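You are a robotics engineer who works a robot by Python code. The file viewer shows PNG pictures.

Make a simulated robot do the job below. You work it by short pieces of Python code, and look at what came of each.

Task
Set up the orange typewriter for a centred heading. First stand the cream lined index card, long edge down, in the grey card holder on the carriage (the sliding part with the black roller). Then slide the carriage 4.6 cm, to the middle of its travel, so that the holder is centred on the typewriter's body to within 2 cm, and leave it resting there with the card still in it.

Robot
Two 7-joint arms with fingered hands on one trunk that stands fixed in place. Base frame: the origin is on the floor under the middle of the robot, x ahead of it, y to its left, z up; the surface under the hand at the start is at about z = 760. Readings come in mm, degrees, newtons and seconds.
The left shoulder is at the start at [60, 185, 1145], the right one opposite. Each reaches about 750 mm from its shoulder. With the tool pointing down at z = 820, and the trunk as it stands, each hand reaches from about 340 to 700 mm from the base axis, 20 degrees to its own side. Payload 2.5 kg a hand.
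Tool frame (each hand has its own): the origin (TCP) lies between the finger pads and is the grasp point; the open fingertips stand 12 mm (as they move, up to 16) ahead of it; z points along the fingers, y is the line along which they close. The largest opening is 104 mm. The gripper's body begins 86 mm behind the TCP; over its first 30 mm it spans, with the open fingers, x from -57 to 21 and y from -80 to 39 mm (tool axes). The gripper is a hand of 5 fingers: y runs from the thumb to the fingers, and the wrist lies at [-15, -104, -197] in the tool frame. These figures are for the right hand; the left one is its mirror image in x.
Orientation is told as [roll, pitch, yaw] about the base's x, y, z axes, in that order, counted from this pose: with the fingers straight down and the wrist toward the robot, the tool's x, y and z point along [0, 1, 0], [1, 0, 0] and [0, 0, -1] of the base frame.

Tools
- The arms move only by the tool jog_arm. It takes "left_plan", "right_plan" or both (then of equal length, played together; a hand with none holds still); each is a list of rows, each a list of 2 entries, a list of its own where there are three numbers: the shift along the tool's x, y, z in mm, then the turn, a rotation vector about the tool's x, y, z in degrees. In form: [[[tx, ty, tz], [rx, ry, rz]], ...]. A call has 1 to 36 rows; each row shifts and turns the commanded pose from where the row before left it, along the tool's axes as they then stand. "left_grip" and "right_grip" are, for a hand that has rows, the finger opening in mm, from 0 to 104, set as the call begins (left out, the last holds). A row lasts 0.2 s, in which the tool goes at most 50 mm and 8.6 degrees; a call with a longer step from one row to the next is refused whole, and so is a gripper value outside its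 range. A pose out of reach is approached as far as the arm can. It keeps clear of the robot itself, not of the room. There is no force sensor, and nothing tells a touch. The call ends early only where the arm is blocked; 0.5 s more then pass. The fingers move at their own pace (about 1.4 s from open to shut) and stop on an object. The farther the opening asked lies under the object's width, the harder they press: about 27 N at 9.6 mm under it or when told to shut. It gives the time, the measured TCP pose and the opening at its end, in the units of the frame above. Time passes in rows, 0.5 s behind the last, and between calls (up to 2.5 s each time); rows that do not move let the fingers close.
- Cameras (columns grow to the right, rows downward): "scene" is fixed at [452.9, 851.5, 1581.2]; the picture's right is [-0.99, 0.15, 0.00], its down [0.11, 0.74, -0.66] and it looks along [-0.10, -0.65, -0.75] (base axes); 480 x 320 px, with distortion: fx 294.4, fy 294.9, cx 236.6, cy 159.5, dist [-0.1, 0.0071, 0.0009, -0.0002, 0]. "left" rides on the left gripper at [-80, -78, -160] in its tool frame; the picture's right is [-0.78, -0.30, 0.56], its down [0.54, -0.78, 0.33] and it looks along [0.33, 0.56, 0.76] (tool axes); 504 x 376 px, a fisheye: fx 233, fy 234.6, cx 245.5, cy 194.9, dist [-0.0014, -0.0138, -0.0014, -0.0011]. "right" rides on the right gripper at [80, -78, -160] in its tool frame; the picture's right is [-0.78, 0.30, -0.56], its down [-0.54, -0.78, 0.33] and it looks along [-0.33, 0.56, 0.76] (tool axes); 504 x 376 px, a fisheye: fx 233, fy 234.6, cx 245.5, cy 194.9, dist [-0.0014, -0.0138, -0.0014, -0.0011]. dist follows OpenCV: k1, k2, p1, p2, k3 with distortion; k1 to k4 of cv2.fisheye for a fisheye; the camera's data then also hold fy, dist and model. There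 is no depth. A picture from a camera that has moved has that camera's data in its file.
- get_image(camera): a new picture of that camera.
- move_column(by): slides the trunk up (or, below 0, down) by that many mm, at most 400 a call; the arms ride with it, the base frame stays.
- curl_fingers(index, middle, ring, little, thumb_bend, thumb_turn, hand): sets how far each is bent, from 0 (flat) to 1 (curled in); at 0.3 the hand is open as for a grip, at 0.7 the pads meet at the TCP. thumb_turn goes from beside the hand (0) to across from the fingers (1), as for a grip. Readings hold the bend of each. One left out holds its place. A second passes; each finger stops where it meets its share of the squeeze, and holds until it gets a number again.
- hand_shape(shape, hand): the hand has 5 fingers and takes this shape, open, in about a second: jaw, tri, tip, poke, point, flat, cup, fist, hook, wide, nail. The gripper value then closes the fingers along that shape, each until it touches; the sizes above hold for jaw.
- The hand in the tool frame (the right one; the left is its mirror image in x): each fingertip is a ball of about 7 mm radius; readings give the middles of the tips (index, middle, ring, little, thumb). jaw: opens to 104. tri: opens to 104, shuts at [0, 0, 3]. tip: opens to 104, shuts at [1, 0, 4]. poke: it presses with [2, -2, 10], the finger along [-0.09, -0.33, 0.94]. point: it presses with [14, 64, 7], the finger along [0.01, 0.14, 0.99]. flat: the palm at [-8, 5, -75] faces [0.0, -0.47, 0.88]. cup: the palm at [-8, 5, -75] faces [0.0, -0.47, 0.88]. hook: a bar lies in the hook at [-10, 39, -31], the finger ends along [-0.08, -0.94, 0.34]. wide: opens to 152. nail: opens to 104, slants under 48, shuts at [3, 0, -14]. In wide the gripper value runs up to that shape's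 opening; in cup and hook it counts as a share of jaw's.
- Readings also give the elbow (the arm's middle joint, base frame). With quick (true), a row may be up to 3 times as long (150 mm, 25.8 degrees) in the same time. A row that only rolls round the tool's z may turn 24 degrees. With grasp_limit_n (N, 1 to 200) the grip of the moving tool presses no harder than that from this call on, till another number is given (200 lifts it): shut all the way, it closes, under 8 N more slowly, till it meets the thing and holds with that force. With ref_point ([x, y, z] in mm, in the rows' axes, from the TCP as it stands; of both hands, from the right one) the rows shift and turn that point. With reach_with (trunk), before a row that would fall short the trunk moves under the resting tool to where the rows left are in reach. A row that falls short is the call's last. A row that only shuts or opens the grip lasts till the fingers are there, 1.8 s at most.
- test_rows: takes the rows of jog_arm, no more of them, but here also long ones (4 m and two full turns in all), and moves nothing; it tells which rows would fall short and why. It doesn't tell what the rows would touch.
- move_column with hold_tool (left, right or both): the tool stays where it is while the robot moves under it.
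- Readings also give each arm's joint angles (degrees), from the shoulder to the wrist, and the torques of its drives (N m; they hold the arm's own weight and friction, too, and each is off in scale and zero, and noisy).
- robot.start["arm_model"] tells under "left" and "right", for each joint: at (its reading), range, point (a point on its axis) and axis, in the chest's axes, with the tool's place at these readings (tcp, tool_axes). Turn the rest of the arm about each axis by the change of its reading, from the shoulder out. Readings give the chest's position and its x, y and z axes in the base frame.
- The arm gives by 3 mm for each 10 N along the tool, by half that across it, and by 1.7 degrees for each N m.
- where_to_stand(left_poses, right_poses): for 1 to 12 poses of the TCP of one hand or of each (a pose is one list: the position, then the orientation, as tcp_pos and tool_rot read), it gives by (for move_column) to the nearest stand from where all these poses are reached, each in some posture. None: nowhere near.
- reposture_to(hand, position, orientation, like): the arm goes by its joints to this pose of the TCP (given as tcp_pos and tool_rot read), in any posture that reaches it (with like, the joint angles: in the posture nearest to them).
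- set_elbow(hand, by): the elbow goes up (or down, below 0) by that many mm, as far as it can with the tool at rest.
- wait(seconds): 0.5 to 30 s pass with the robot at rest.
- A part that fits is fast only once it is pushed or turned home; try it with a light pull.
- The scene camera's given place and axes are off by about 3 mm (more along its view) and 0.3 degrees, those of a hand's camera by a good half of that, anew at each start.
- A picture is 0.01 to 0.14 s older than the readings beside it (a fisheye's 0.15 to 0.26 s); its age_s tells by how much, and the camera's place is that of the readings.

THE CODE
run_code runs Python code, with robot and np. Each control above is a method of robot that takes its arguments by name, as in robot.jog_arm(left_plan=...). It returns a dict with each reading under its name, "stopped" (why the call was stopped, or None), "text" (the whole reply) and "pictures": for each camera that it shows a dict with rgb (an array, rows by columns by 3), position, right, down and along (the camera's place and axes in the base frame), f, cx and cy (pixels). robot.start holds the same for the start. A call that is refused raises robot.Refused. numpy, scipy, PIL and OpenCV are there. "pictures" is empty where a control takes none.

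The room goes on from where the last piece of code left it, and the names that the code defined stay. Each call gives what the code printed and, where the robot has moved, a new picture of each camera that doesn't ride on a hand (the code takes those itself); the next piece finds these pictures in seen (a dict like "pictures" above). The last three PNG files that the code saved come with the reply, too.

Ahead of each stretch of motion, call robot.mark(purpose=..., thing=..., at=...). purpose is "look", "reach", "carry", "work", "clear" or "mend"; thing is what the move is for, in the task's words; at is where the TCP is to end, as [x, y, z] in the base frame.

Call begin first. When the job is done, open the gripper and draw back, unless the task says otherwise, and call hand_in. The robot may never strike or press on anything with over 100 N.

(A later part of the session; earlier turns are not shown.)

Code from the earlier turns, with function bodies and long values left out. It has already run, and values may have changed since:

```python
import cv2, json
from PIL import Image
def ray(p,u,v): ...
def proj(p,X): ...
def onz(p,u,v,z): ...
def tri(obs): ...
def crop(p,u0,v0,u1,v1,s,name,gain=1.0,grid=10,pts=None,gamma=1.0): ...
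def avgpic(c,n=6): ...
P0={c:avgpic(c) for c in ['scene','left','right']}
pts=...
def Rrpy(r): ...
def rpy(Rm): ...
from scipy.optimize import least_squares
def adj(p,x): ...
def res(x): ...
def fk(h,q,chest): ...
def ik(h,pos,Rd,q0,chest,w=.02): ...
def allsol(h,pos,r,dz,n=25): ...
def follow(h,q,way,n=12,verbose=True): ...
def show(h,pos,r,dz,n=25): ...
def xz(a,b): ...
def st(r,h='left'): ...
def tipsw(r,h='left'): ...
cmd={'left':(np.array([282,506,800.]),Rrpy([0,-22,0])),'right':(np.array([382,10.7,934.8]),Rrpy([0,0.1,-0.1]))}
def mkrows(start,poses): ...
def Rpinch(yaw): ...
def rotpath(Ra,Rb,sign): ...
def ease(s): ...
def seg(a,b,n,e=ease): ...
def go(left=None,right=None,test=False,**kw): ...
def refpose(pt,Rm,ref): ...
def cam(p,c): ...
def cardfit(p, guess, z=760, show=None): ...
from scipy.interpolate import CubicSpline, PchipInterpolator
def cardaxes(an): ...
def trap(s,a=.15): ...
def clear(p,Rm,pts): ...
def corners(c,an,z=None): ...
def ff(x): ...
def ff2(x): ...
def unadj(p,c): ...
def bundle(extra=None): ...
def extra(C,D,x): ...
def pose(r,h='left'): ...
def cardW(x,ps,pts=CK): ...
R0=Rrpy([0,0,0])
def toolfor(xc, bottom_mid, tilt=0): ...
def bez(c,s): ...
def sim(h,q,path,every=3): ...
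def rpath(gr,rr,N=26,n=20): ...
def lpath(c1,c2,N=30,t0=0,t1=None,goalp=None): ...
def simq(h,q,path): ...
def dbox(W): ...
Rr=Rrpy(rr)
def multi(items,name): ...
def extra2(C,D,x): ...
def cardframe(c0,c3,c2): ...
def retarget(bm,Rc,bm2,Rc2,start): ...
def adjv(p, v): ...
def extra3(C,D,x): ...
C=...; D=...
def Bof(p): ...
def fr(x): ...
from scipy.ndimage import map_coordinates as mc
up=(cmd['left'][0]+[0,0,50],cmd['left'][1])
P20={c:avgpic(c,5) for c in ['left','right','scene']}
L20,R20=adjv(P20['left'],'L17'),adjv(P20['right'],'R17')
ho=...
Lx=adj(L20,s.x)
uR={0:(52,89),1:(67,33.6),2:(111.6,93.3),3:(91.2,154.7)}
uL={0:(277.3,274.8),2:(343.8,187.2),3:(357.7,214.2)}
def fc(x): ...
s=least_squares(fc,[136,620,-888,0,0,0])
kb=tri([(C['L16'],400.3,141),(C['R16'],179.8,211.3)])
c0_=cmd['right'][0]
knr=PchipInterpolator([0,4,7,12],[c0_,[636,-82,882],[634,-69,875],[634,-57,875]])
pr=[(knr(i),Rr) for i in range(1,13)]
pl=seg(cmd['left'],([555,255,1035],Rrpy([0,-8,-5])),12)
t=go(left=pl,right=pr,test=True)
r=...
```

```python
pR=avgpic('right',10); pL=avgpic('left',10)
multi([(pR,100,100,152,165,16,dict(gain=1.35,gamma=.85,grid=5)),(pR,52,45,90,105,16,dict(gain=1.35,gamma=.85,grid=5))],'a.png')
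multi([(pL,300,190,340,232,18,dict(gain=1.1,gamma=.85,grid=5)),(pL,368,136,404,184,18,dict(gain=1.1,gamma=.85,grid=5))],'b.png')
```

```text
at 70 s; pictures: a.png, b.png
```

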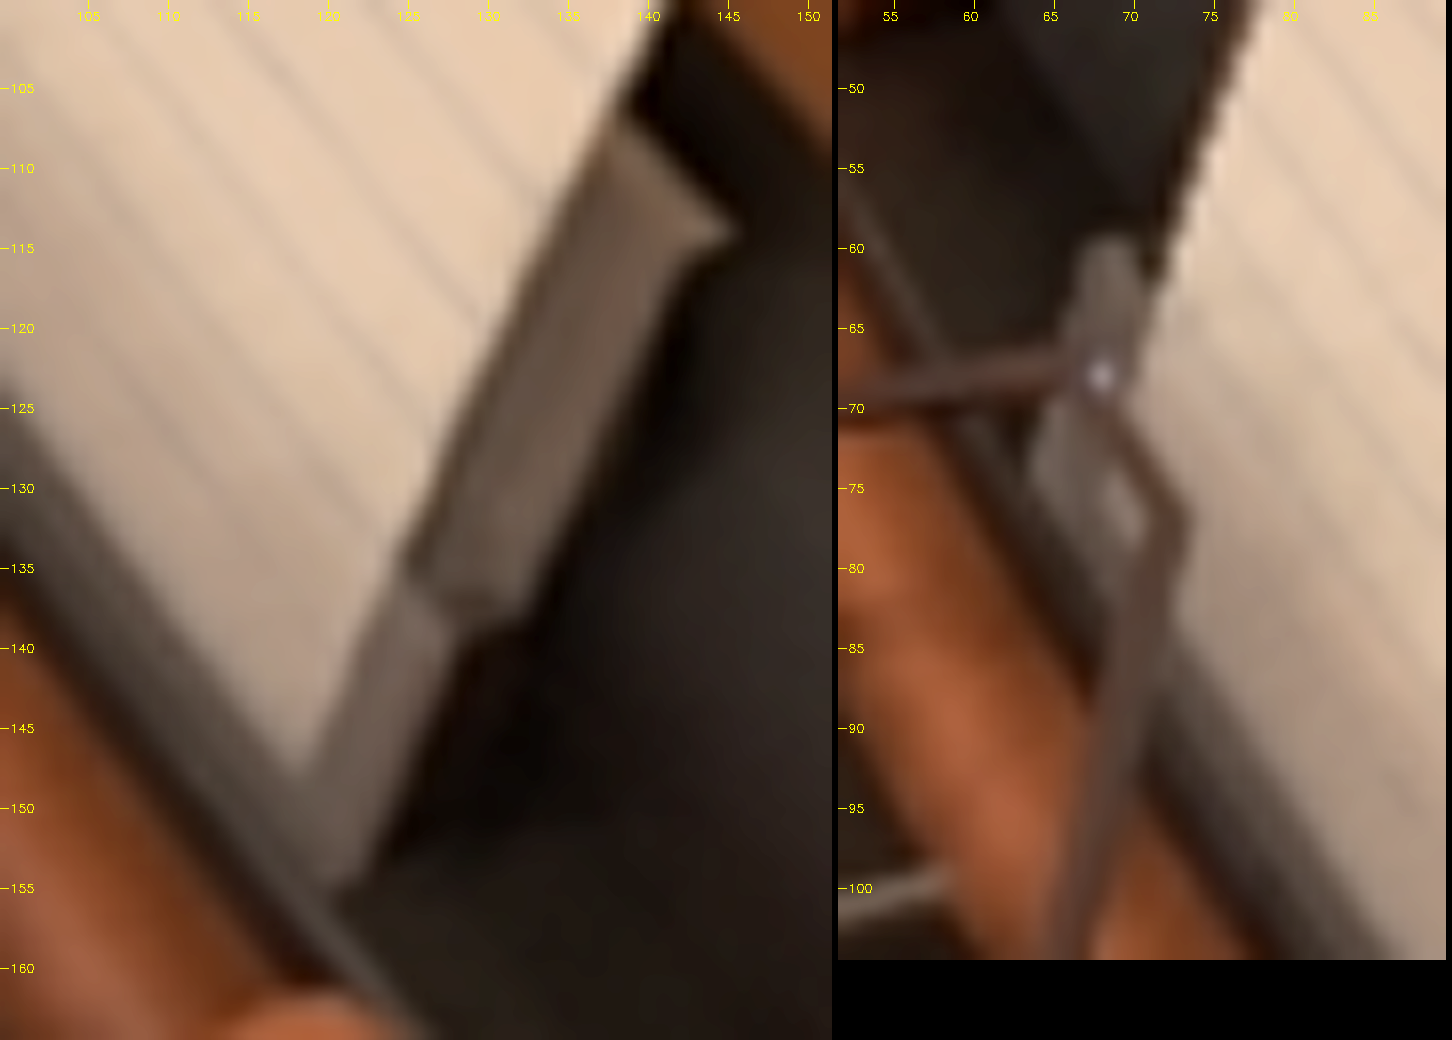

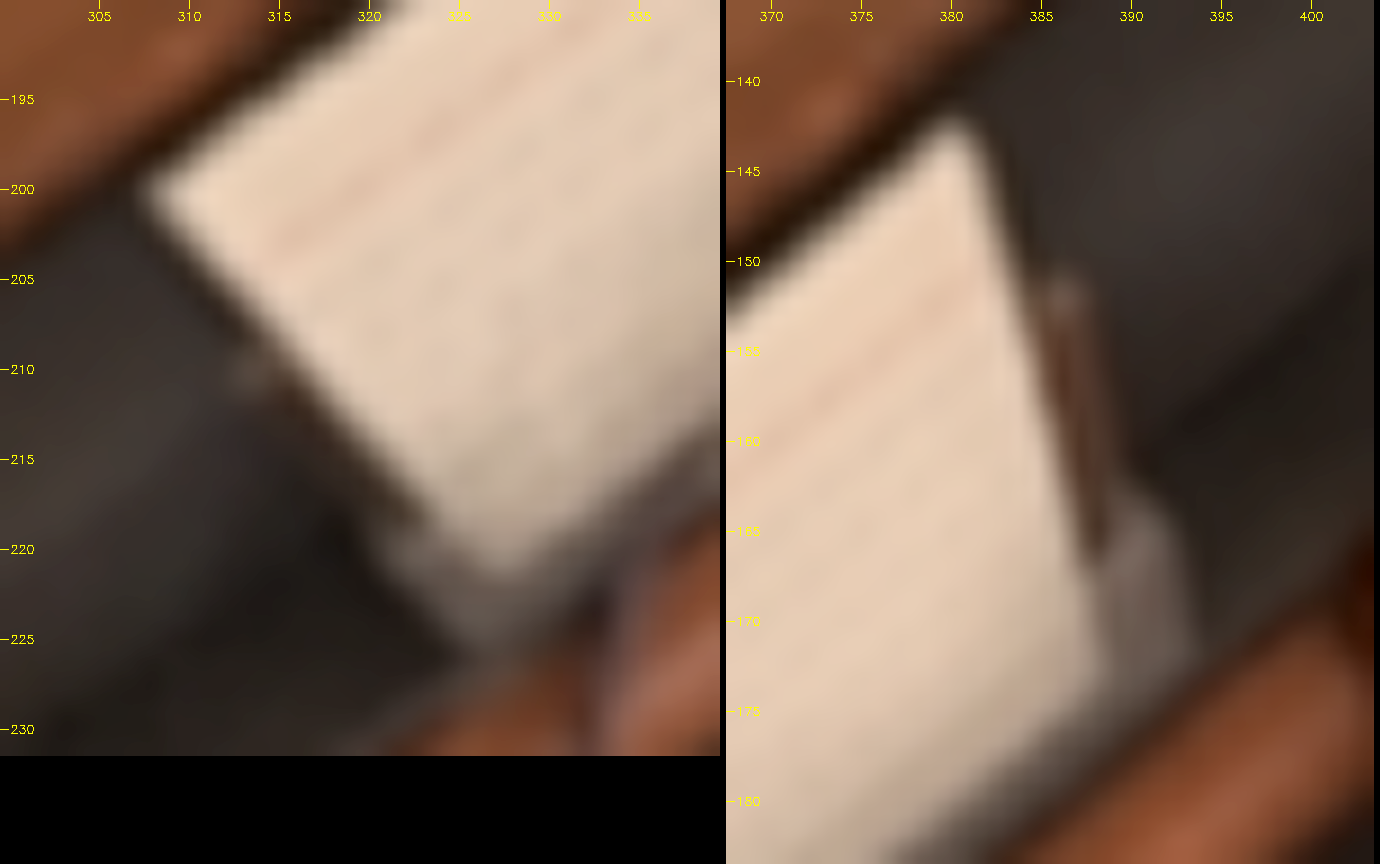

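```python
def shift(p,body,car):
    def f(x):
        c=adj(p,x[:6])
        return np.r_[np.ravel([proj(c,D[k])[0]-uv for k,uv in body.items()])/.4,np.ravel([proj(c,D[k]+[0,x[6],0])[0]-uv for k,uv in car.items()])/.5,x[:3]/2,x[3:6]/.25]
    s=least_squares(f,np.zeros(7)); return s.x.round(1),np.abs(s.fun).max().round(1)
dl=shift(cam(pL,'left'),{'spoolL':(314.6,272),'spoolR':(403.9,205),'kP':(436,258.3)},{'lipTR':(392.3,164.5),'backTR':(387.5,152.5),'lipTL':(321.2,221.5),'cp1':(396.5,109),'cp3':(421.8,128)})
dr=shift(cam(pR,'right'),{'spoolR':(61.5,164)},{'lipTR':(127.3,140),'backTR':(141.8,115.8),'lipTL':(66.8,59.7),'cp3':(195.3,195),'cp4':(205,204.3)})
print(dl,dr)
rem=45-(dl[0][6]+dr[0][6])/2; print('remaining',rem)
if 30<rem<42:
    e_=(cmd['right'][0]+[0,rem,0],Rr)
    robot.mark(purpose='work',thing='carriage (slide it to the middle)',at=[float(x) for x in e_[0]])
    r=go(right=seg(cmd['right'],e_,11,e=lambda s:trap(s,.25))); st(r,'right'); print(cmd['right'][0])
    P22={c:avgpic(c,3) for c in ['left','right']}
    L22,R22=cam(P22['left'],'left'),cam(P22['right'],'right')
    ref=np.r_[[D[k] for k in ['spoolL','spoolR','kP','kQ']],np.array([D[k] for k in ['cp1','cp2','cp3','cp4','lipTR','backTR','lipTL']])+[0,45,0]]
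    crop(L22,230,90,470,330,6,'a.png',1.2,gamma=.8,grid=10,pts=proj(L22,ref))
    crop(R22,10,10,290,280,5,'b.png',1.3,gamma=.8,grid=20,pts=proj(R22,ref))
```

```text
(array([ 0.8,  0.4,  0.5, -0.1,  0. ,  0.1,  6.1]), np.float64(1.4)) (array([-1.3, -0.3,  1. , -0. , -0.1, -0.1,  6.8]), np.float64(1.7))
remaining 38.55
t 72.5 stopped None
right [633.4, -19.7, 874.8] [0.0, -14.8, 20.0] w 7.2 
 q [86.8, 22.6, -92.6, 73.7, -128.0, 43.8, -131.8] 
 tau [11.21, 0.09, 4.28, 0.83, -0.35, -0.69, 0.08] 
 tips [[6.1, 11.0, 3.6], [-11.2, 9.8, 3.5], [-26.3, 10.9, 0.6], [-42.4, 13.2, -12.1], [0.2, -11.4, 2.8]] elb [315.1, -270.1, 1062.6]
chest [5.1, 1.2, 1075.8]
[634.   -18.45 875.  ]
at 74 s; pictures: scene, a.png, b.png
```

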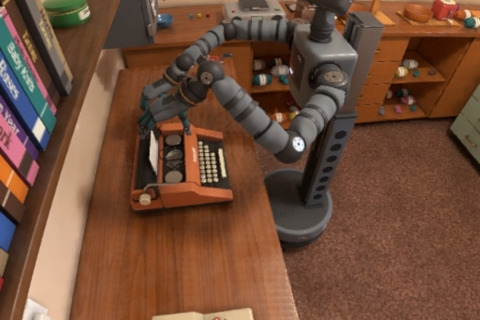

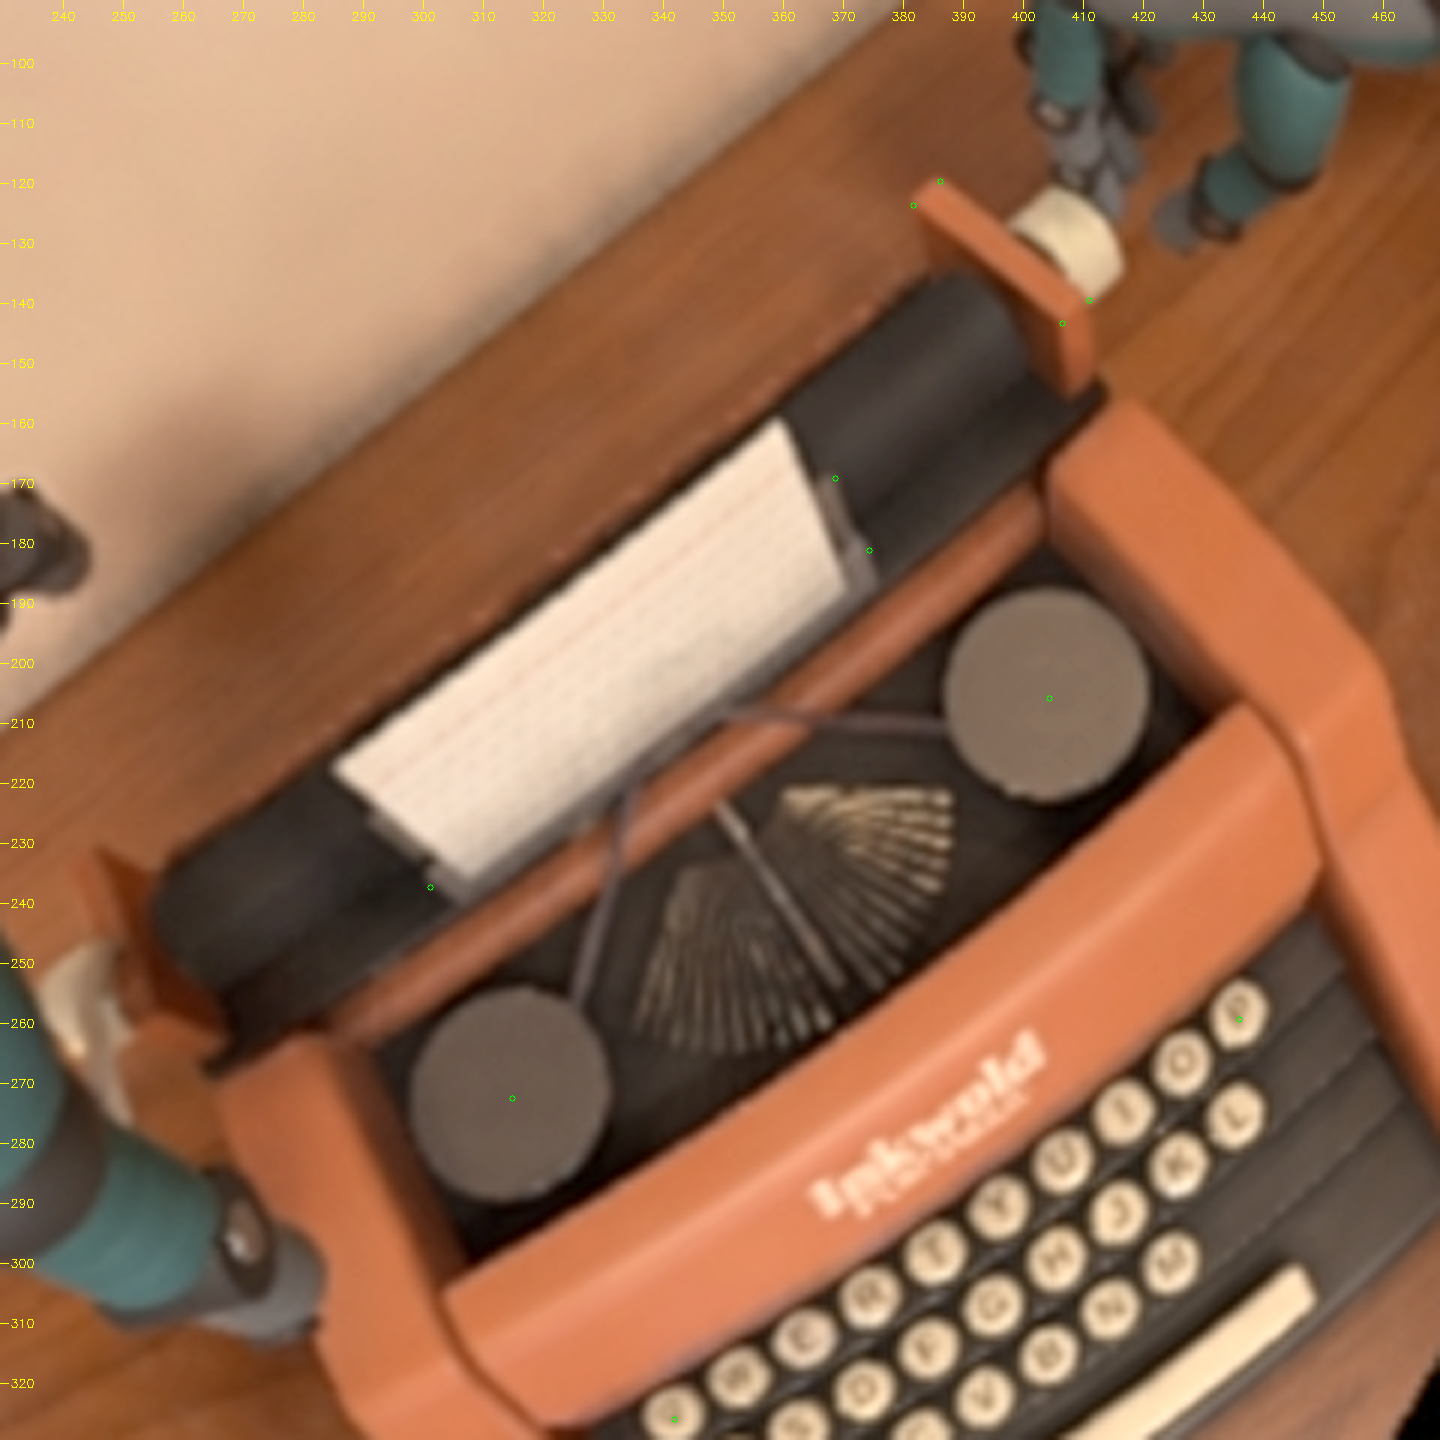

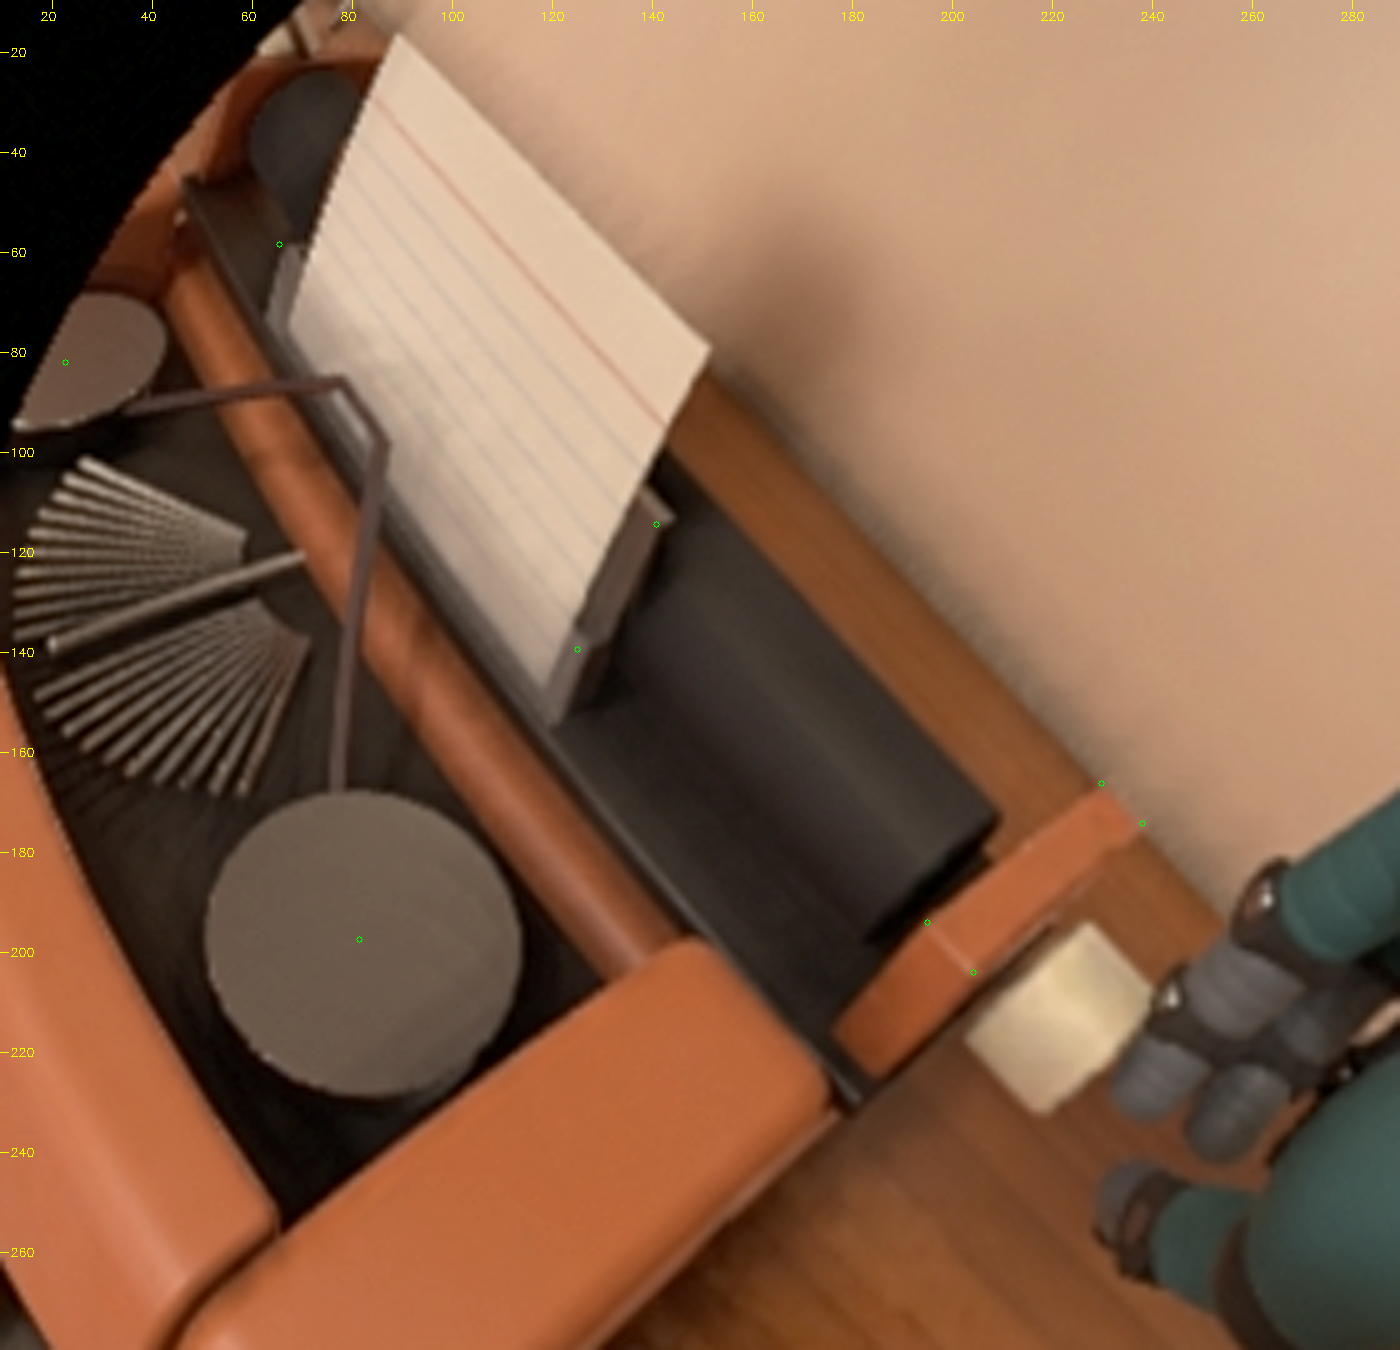

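```python
robot.mark(purpose='clear',thing='carriage',at=[570,-120,980])
a=(cmd['right'][0]+[-6,-40,14],Rr)
r=go(right=seg(cmd['right'],a,4))
r=go(right=seg(cmd['right'],([570,-120,980],Rr),8),right_grip=104); st(r,'both')
P23={c:avgpic(c,4) for c in ['left','right','scene']}
L23,R23,S23=[cam(P23[c],c) for c in ['left','right','scene']]
crop(L23,230,90,470,330,6,'a.png',1.2,gamma=.8,grid=10,pts=proj(L23,ref))
crop(R23,10,10,290,280,5,'b.png',1.3,gamma=.8,grid=20,pts=proj(R23,ref))
Image.fromarray(cv2.resize(np.hstack([P0['scene']['rgb'][40:320,100:300],P23['scene']['rgb'][40:320,100:300]]),None,fx=4,fy=4,interpolation=cv2.INTER_CUBIC)).save('c.png')
```

```text
t 77.9 stopped None
left [554.7, 254.2, 1034.0] [-0.1, -7.8, -5.3] w 97.3 
 q [79.7, 48.9, -42.5, 90.1, 60.7, -88.7, 22.8] 
 tau [9.57, 0.79, 4.3, 1.26, -0.39, 0.8, -0.01] 
 tips [[-5.8, 56.4, 3.1], [11.0, 58.8, 4.2], [27.6, 59.6, -0.3], [43.1, 56.1, -18.0], [0.5, -59.0, 2.4]] elb [246.7, 382.0, 1059.8]
right [567.9, -116.5, 982.1] [0.0, -14.8, 20.0] w 96.9 
 q [99.2, 47.3, -87.7, 98.5, -113.2, 54.7, -140.3] 
 tau [10.32, 0.44, 4.52, -0.55, -0.41, -0.64, 0.05] 
 tips [[6.1, 58.8, 3.0], [-10.7, 58.1, 4.1], [-28.1, 58.6, -0.5], [-43.3, 54.7, -18.0], [0.0, -58.9, 2.2]] elb [252.8, -367.9, 1109.8]
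chest [4.7, 0.9, 1075.8]
at 81 s; pictures: scene, a.png, b.png, c.png
```

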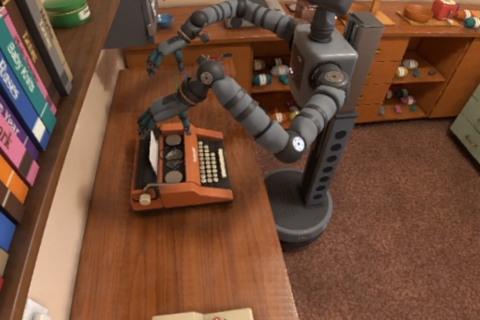

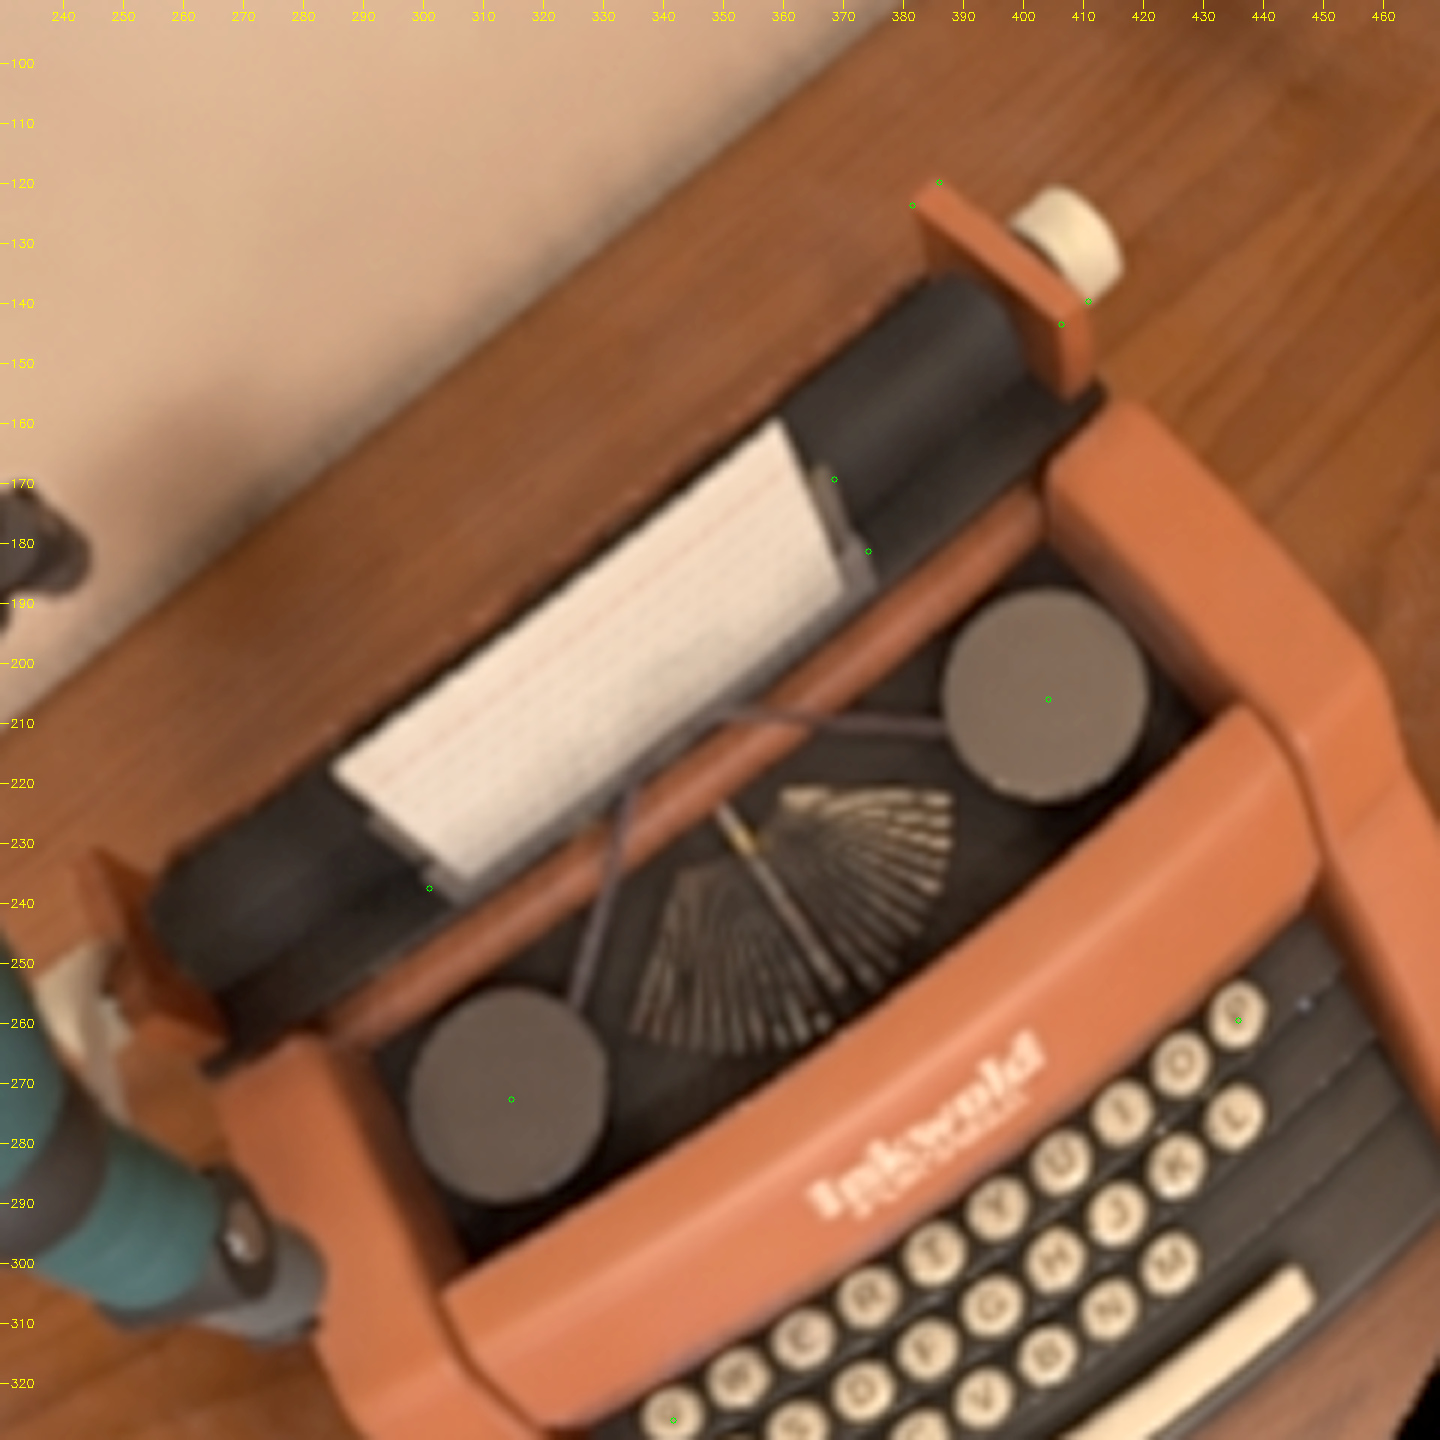

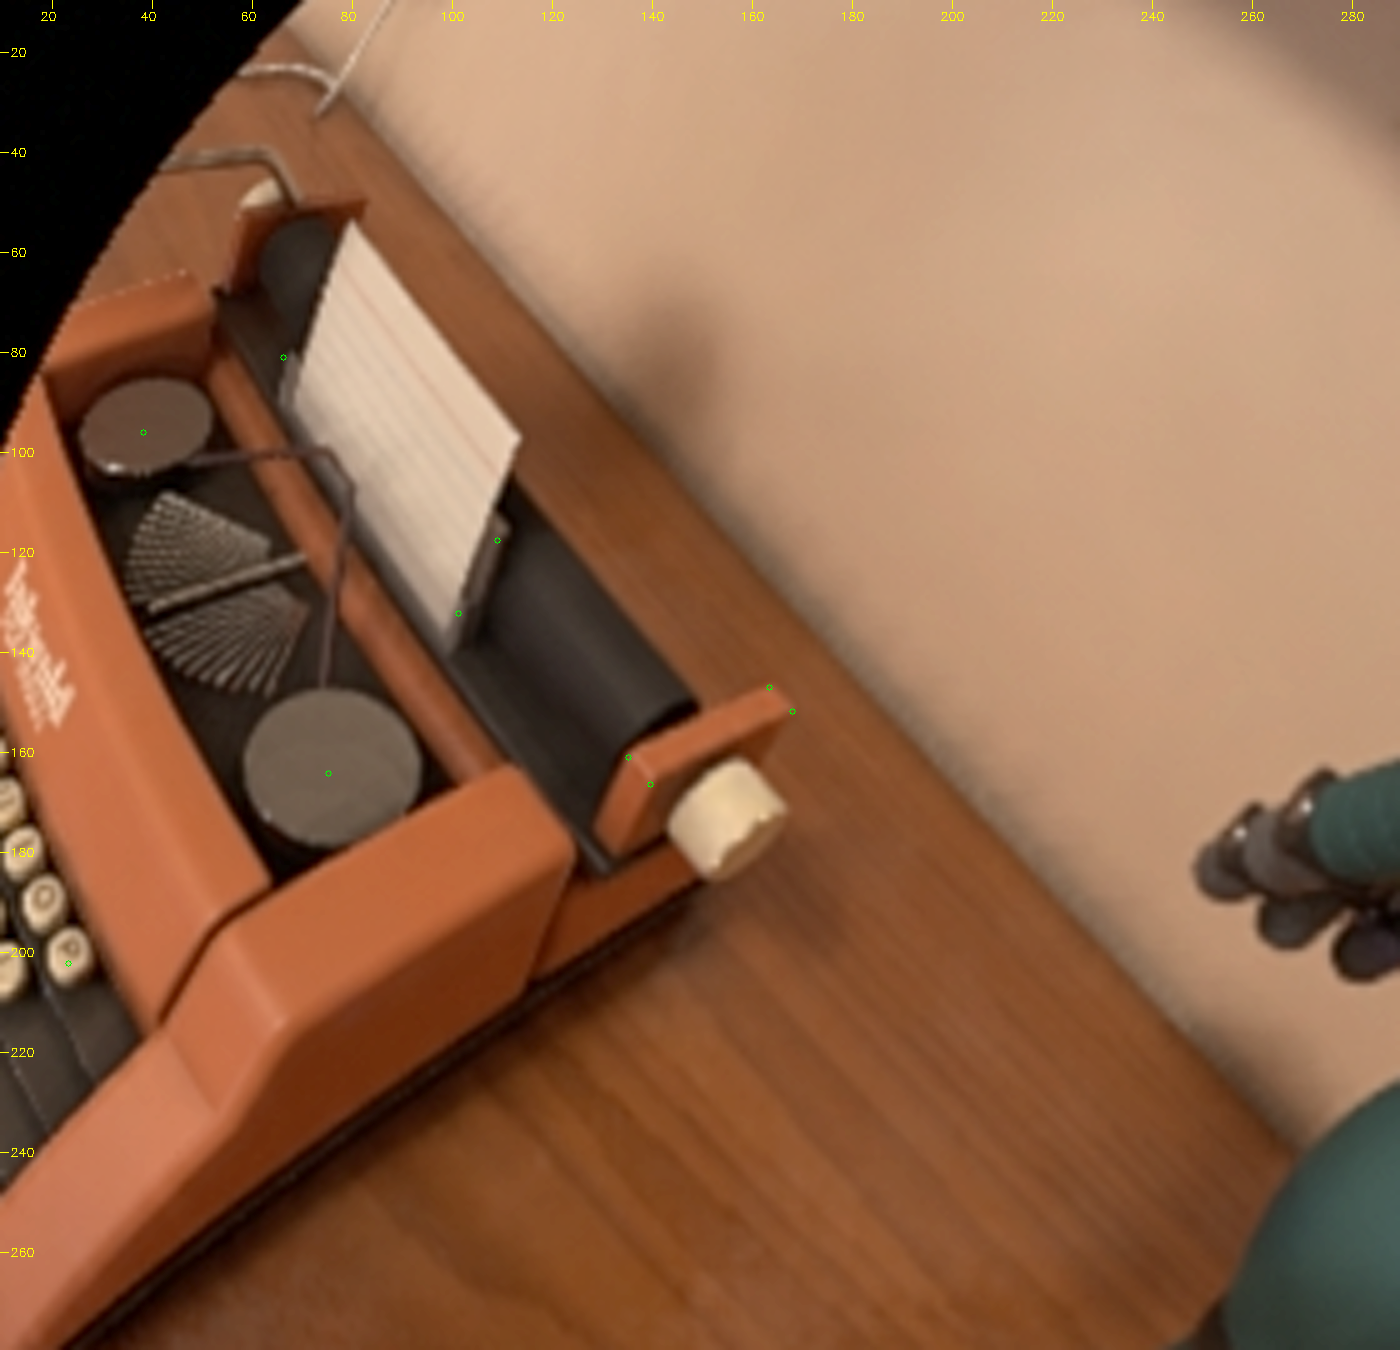

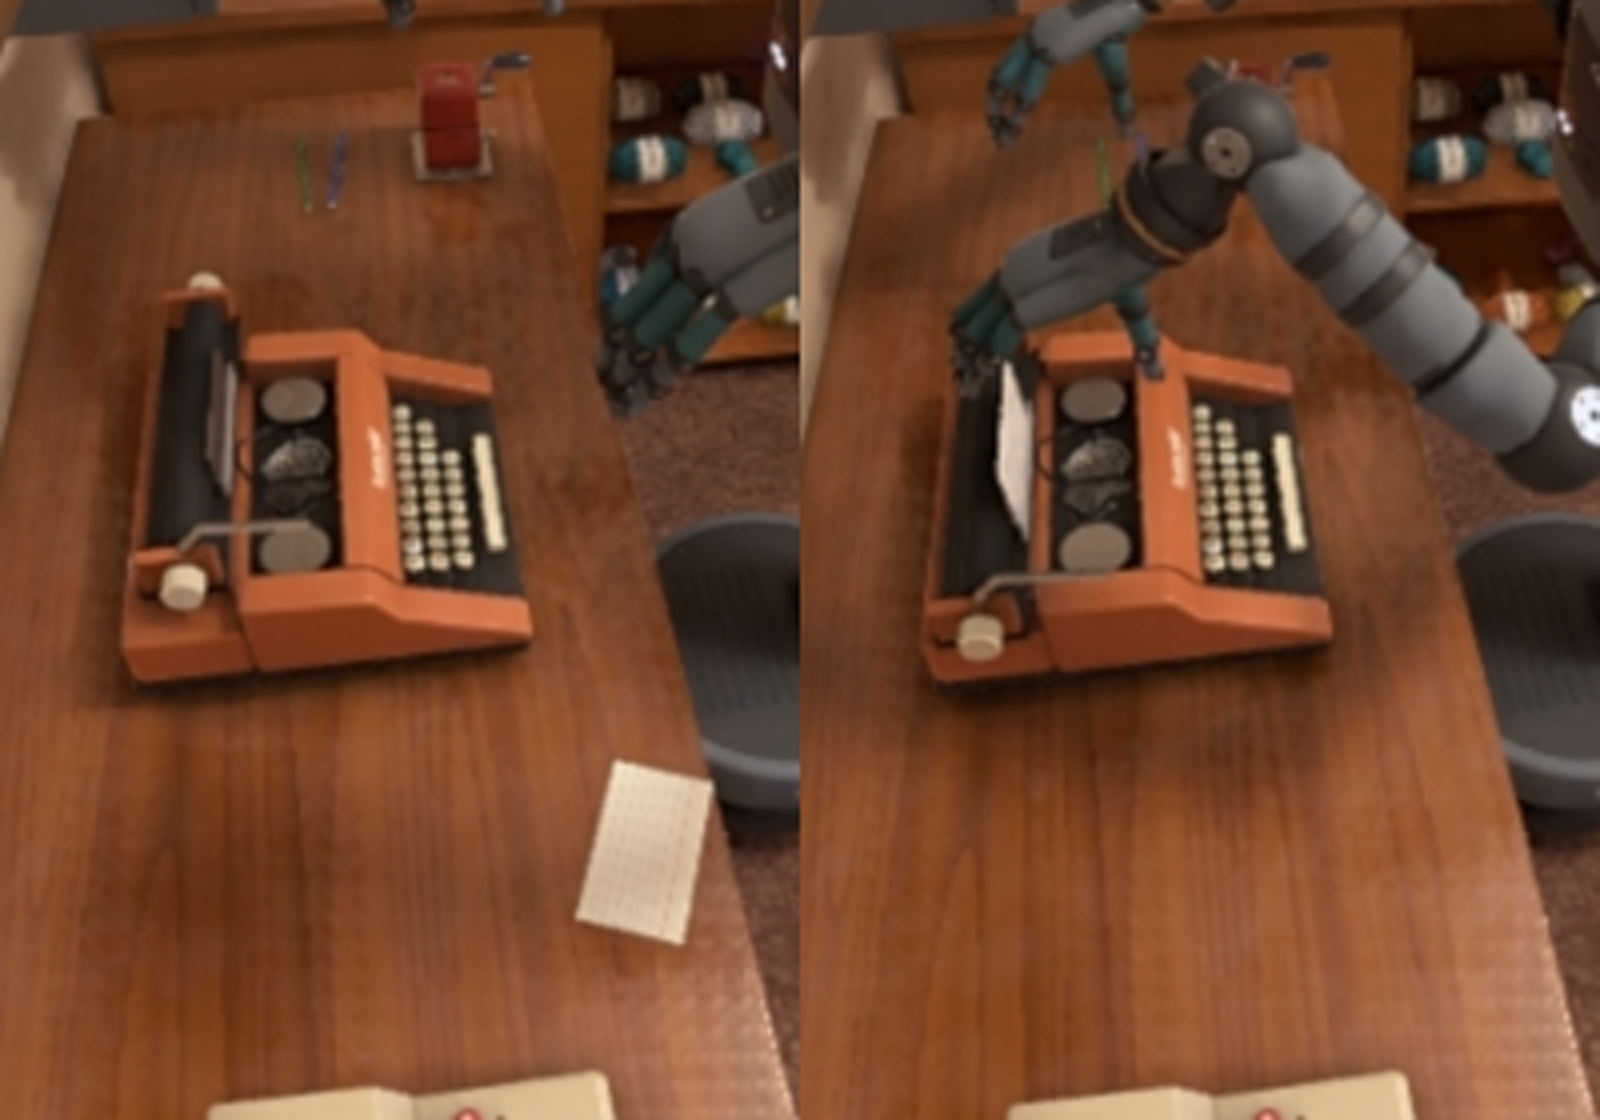

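```python
prev=None
for i in range(5):
    q=robot.get_image(camera='right'); p=q['pictures']['right']; g_=p['rgb'][40:150,55:125,2].astype(float)
    m=np.clip((g_-.55*g_.max())/(.2*g_.max()),0,1); yy,xx=np.mgrid[:110,:70]
    print(q['text'][:60].replace('\n',' | '),round((m*xx).sum()/m.sum(),2),round((m*yy).sum()/m.sum(),2),round(m.sum()))
d=shift(L23,{'spoolL':(314.2,272),'spoolR':(403.6,205),'kP':(435.7,258.5)},{'lipTR':(373.6,181),'backTR':(368,169.3),'lipTL':(300.6,237.2),'cp1':(381,123),'cp3':(406.3,143)})
print('travel',d[0][6],'holder centre',136.3+d[0][6],'body centre',round((D['spoolL'][1]+D['spoolR'][1])/2,1))
```

```text
taken 39.05 46.23 1959
taken 39.06 46.22 1959
taken 38.93 46.45 1926
taken 39.02 46.28 1951
taken 38.9 46.52 1917
travel 45.5 holder centre 181.8 body centre 179.5
at 84 s; pictures: none, as the robot has not moved
```

```python
def edgepos(p):
    g_=p['rgb'][...,2].astype(float); o=[]
    for (u,v,du,dv) in [(86,61,1,-1),(106,87,1,-1),(107,111,1,.5),(74,72,-1,-.4)]:
        n=np.array([du,dv])/np.hypot(du,dv); t=np.array([-n[1],n[0]]); d=np.arange(-5,5.01,.1)
        pr=np.mean([mc(g_,(np.array([u,v])+np.outer(d,n)+k*t)[:,::-1].T,order=1) for k in range(-3,4)],0)
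        m=(pr[:8].mean()+pr[-8:].mean())/2; o.append(round(float(d[np.where(pr>m)[0].max()]),2))
    return o
for i in range(6): print(edgepos(robot.get_image(camera='right')['pictures']['right']))
r=robot.wait(seconds=4); print(r['t'])
for i in range(6): print(edgepos(robot.get_image(camera='right')['pictures']['right']))
crop(avgpic('right',3),40,35,180,195,7,'a.png',1.3,gamma=.8,grid=20)
```

```text
[-0.5, -0.3, 0.8, 0.7]
[-0.5, -0.3, 0.8, 0.7]
[-0.5, -0.3, 0.8, 0.7]
[-0.5, -0.3, 0.8, 0.7]
[-0.5, -0.3, 0.8, 0.7]
[-0.5, -0.3, 0.8, 0.7]
91.1
[-0.5, -0.3, 0.8, 0.7]
[-0.5, -0.3, 0.8, 0.7]
[-0.5, -0.3, 0.8, 0.7]
[-0.5, -0.3, 0.8, 0.7]
[-0.5, -0.3, 0.8, 0.7]
[-0.5, -0.3, 0.8, 0.7]
at 93 s; pictures: scene, a.png
```

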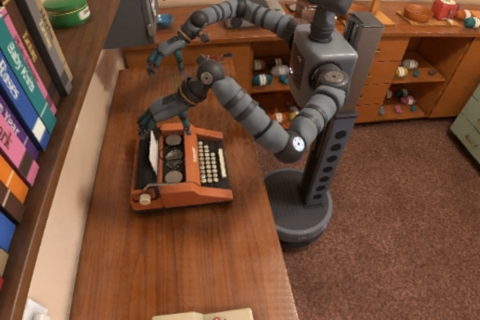

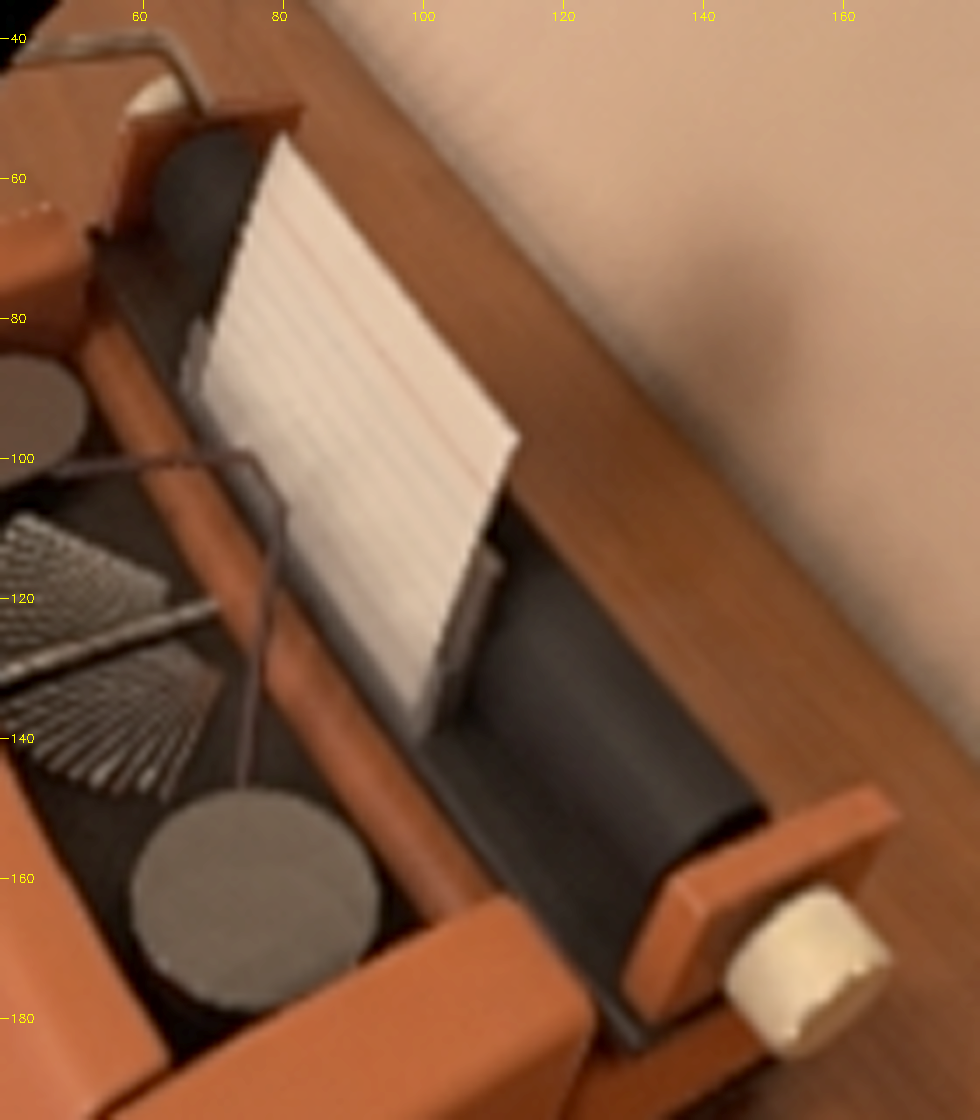

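Request:
hand_in()

```text
Handed in.
```

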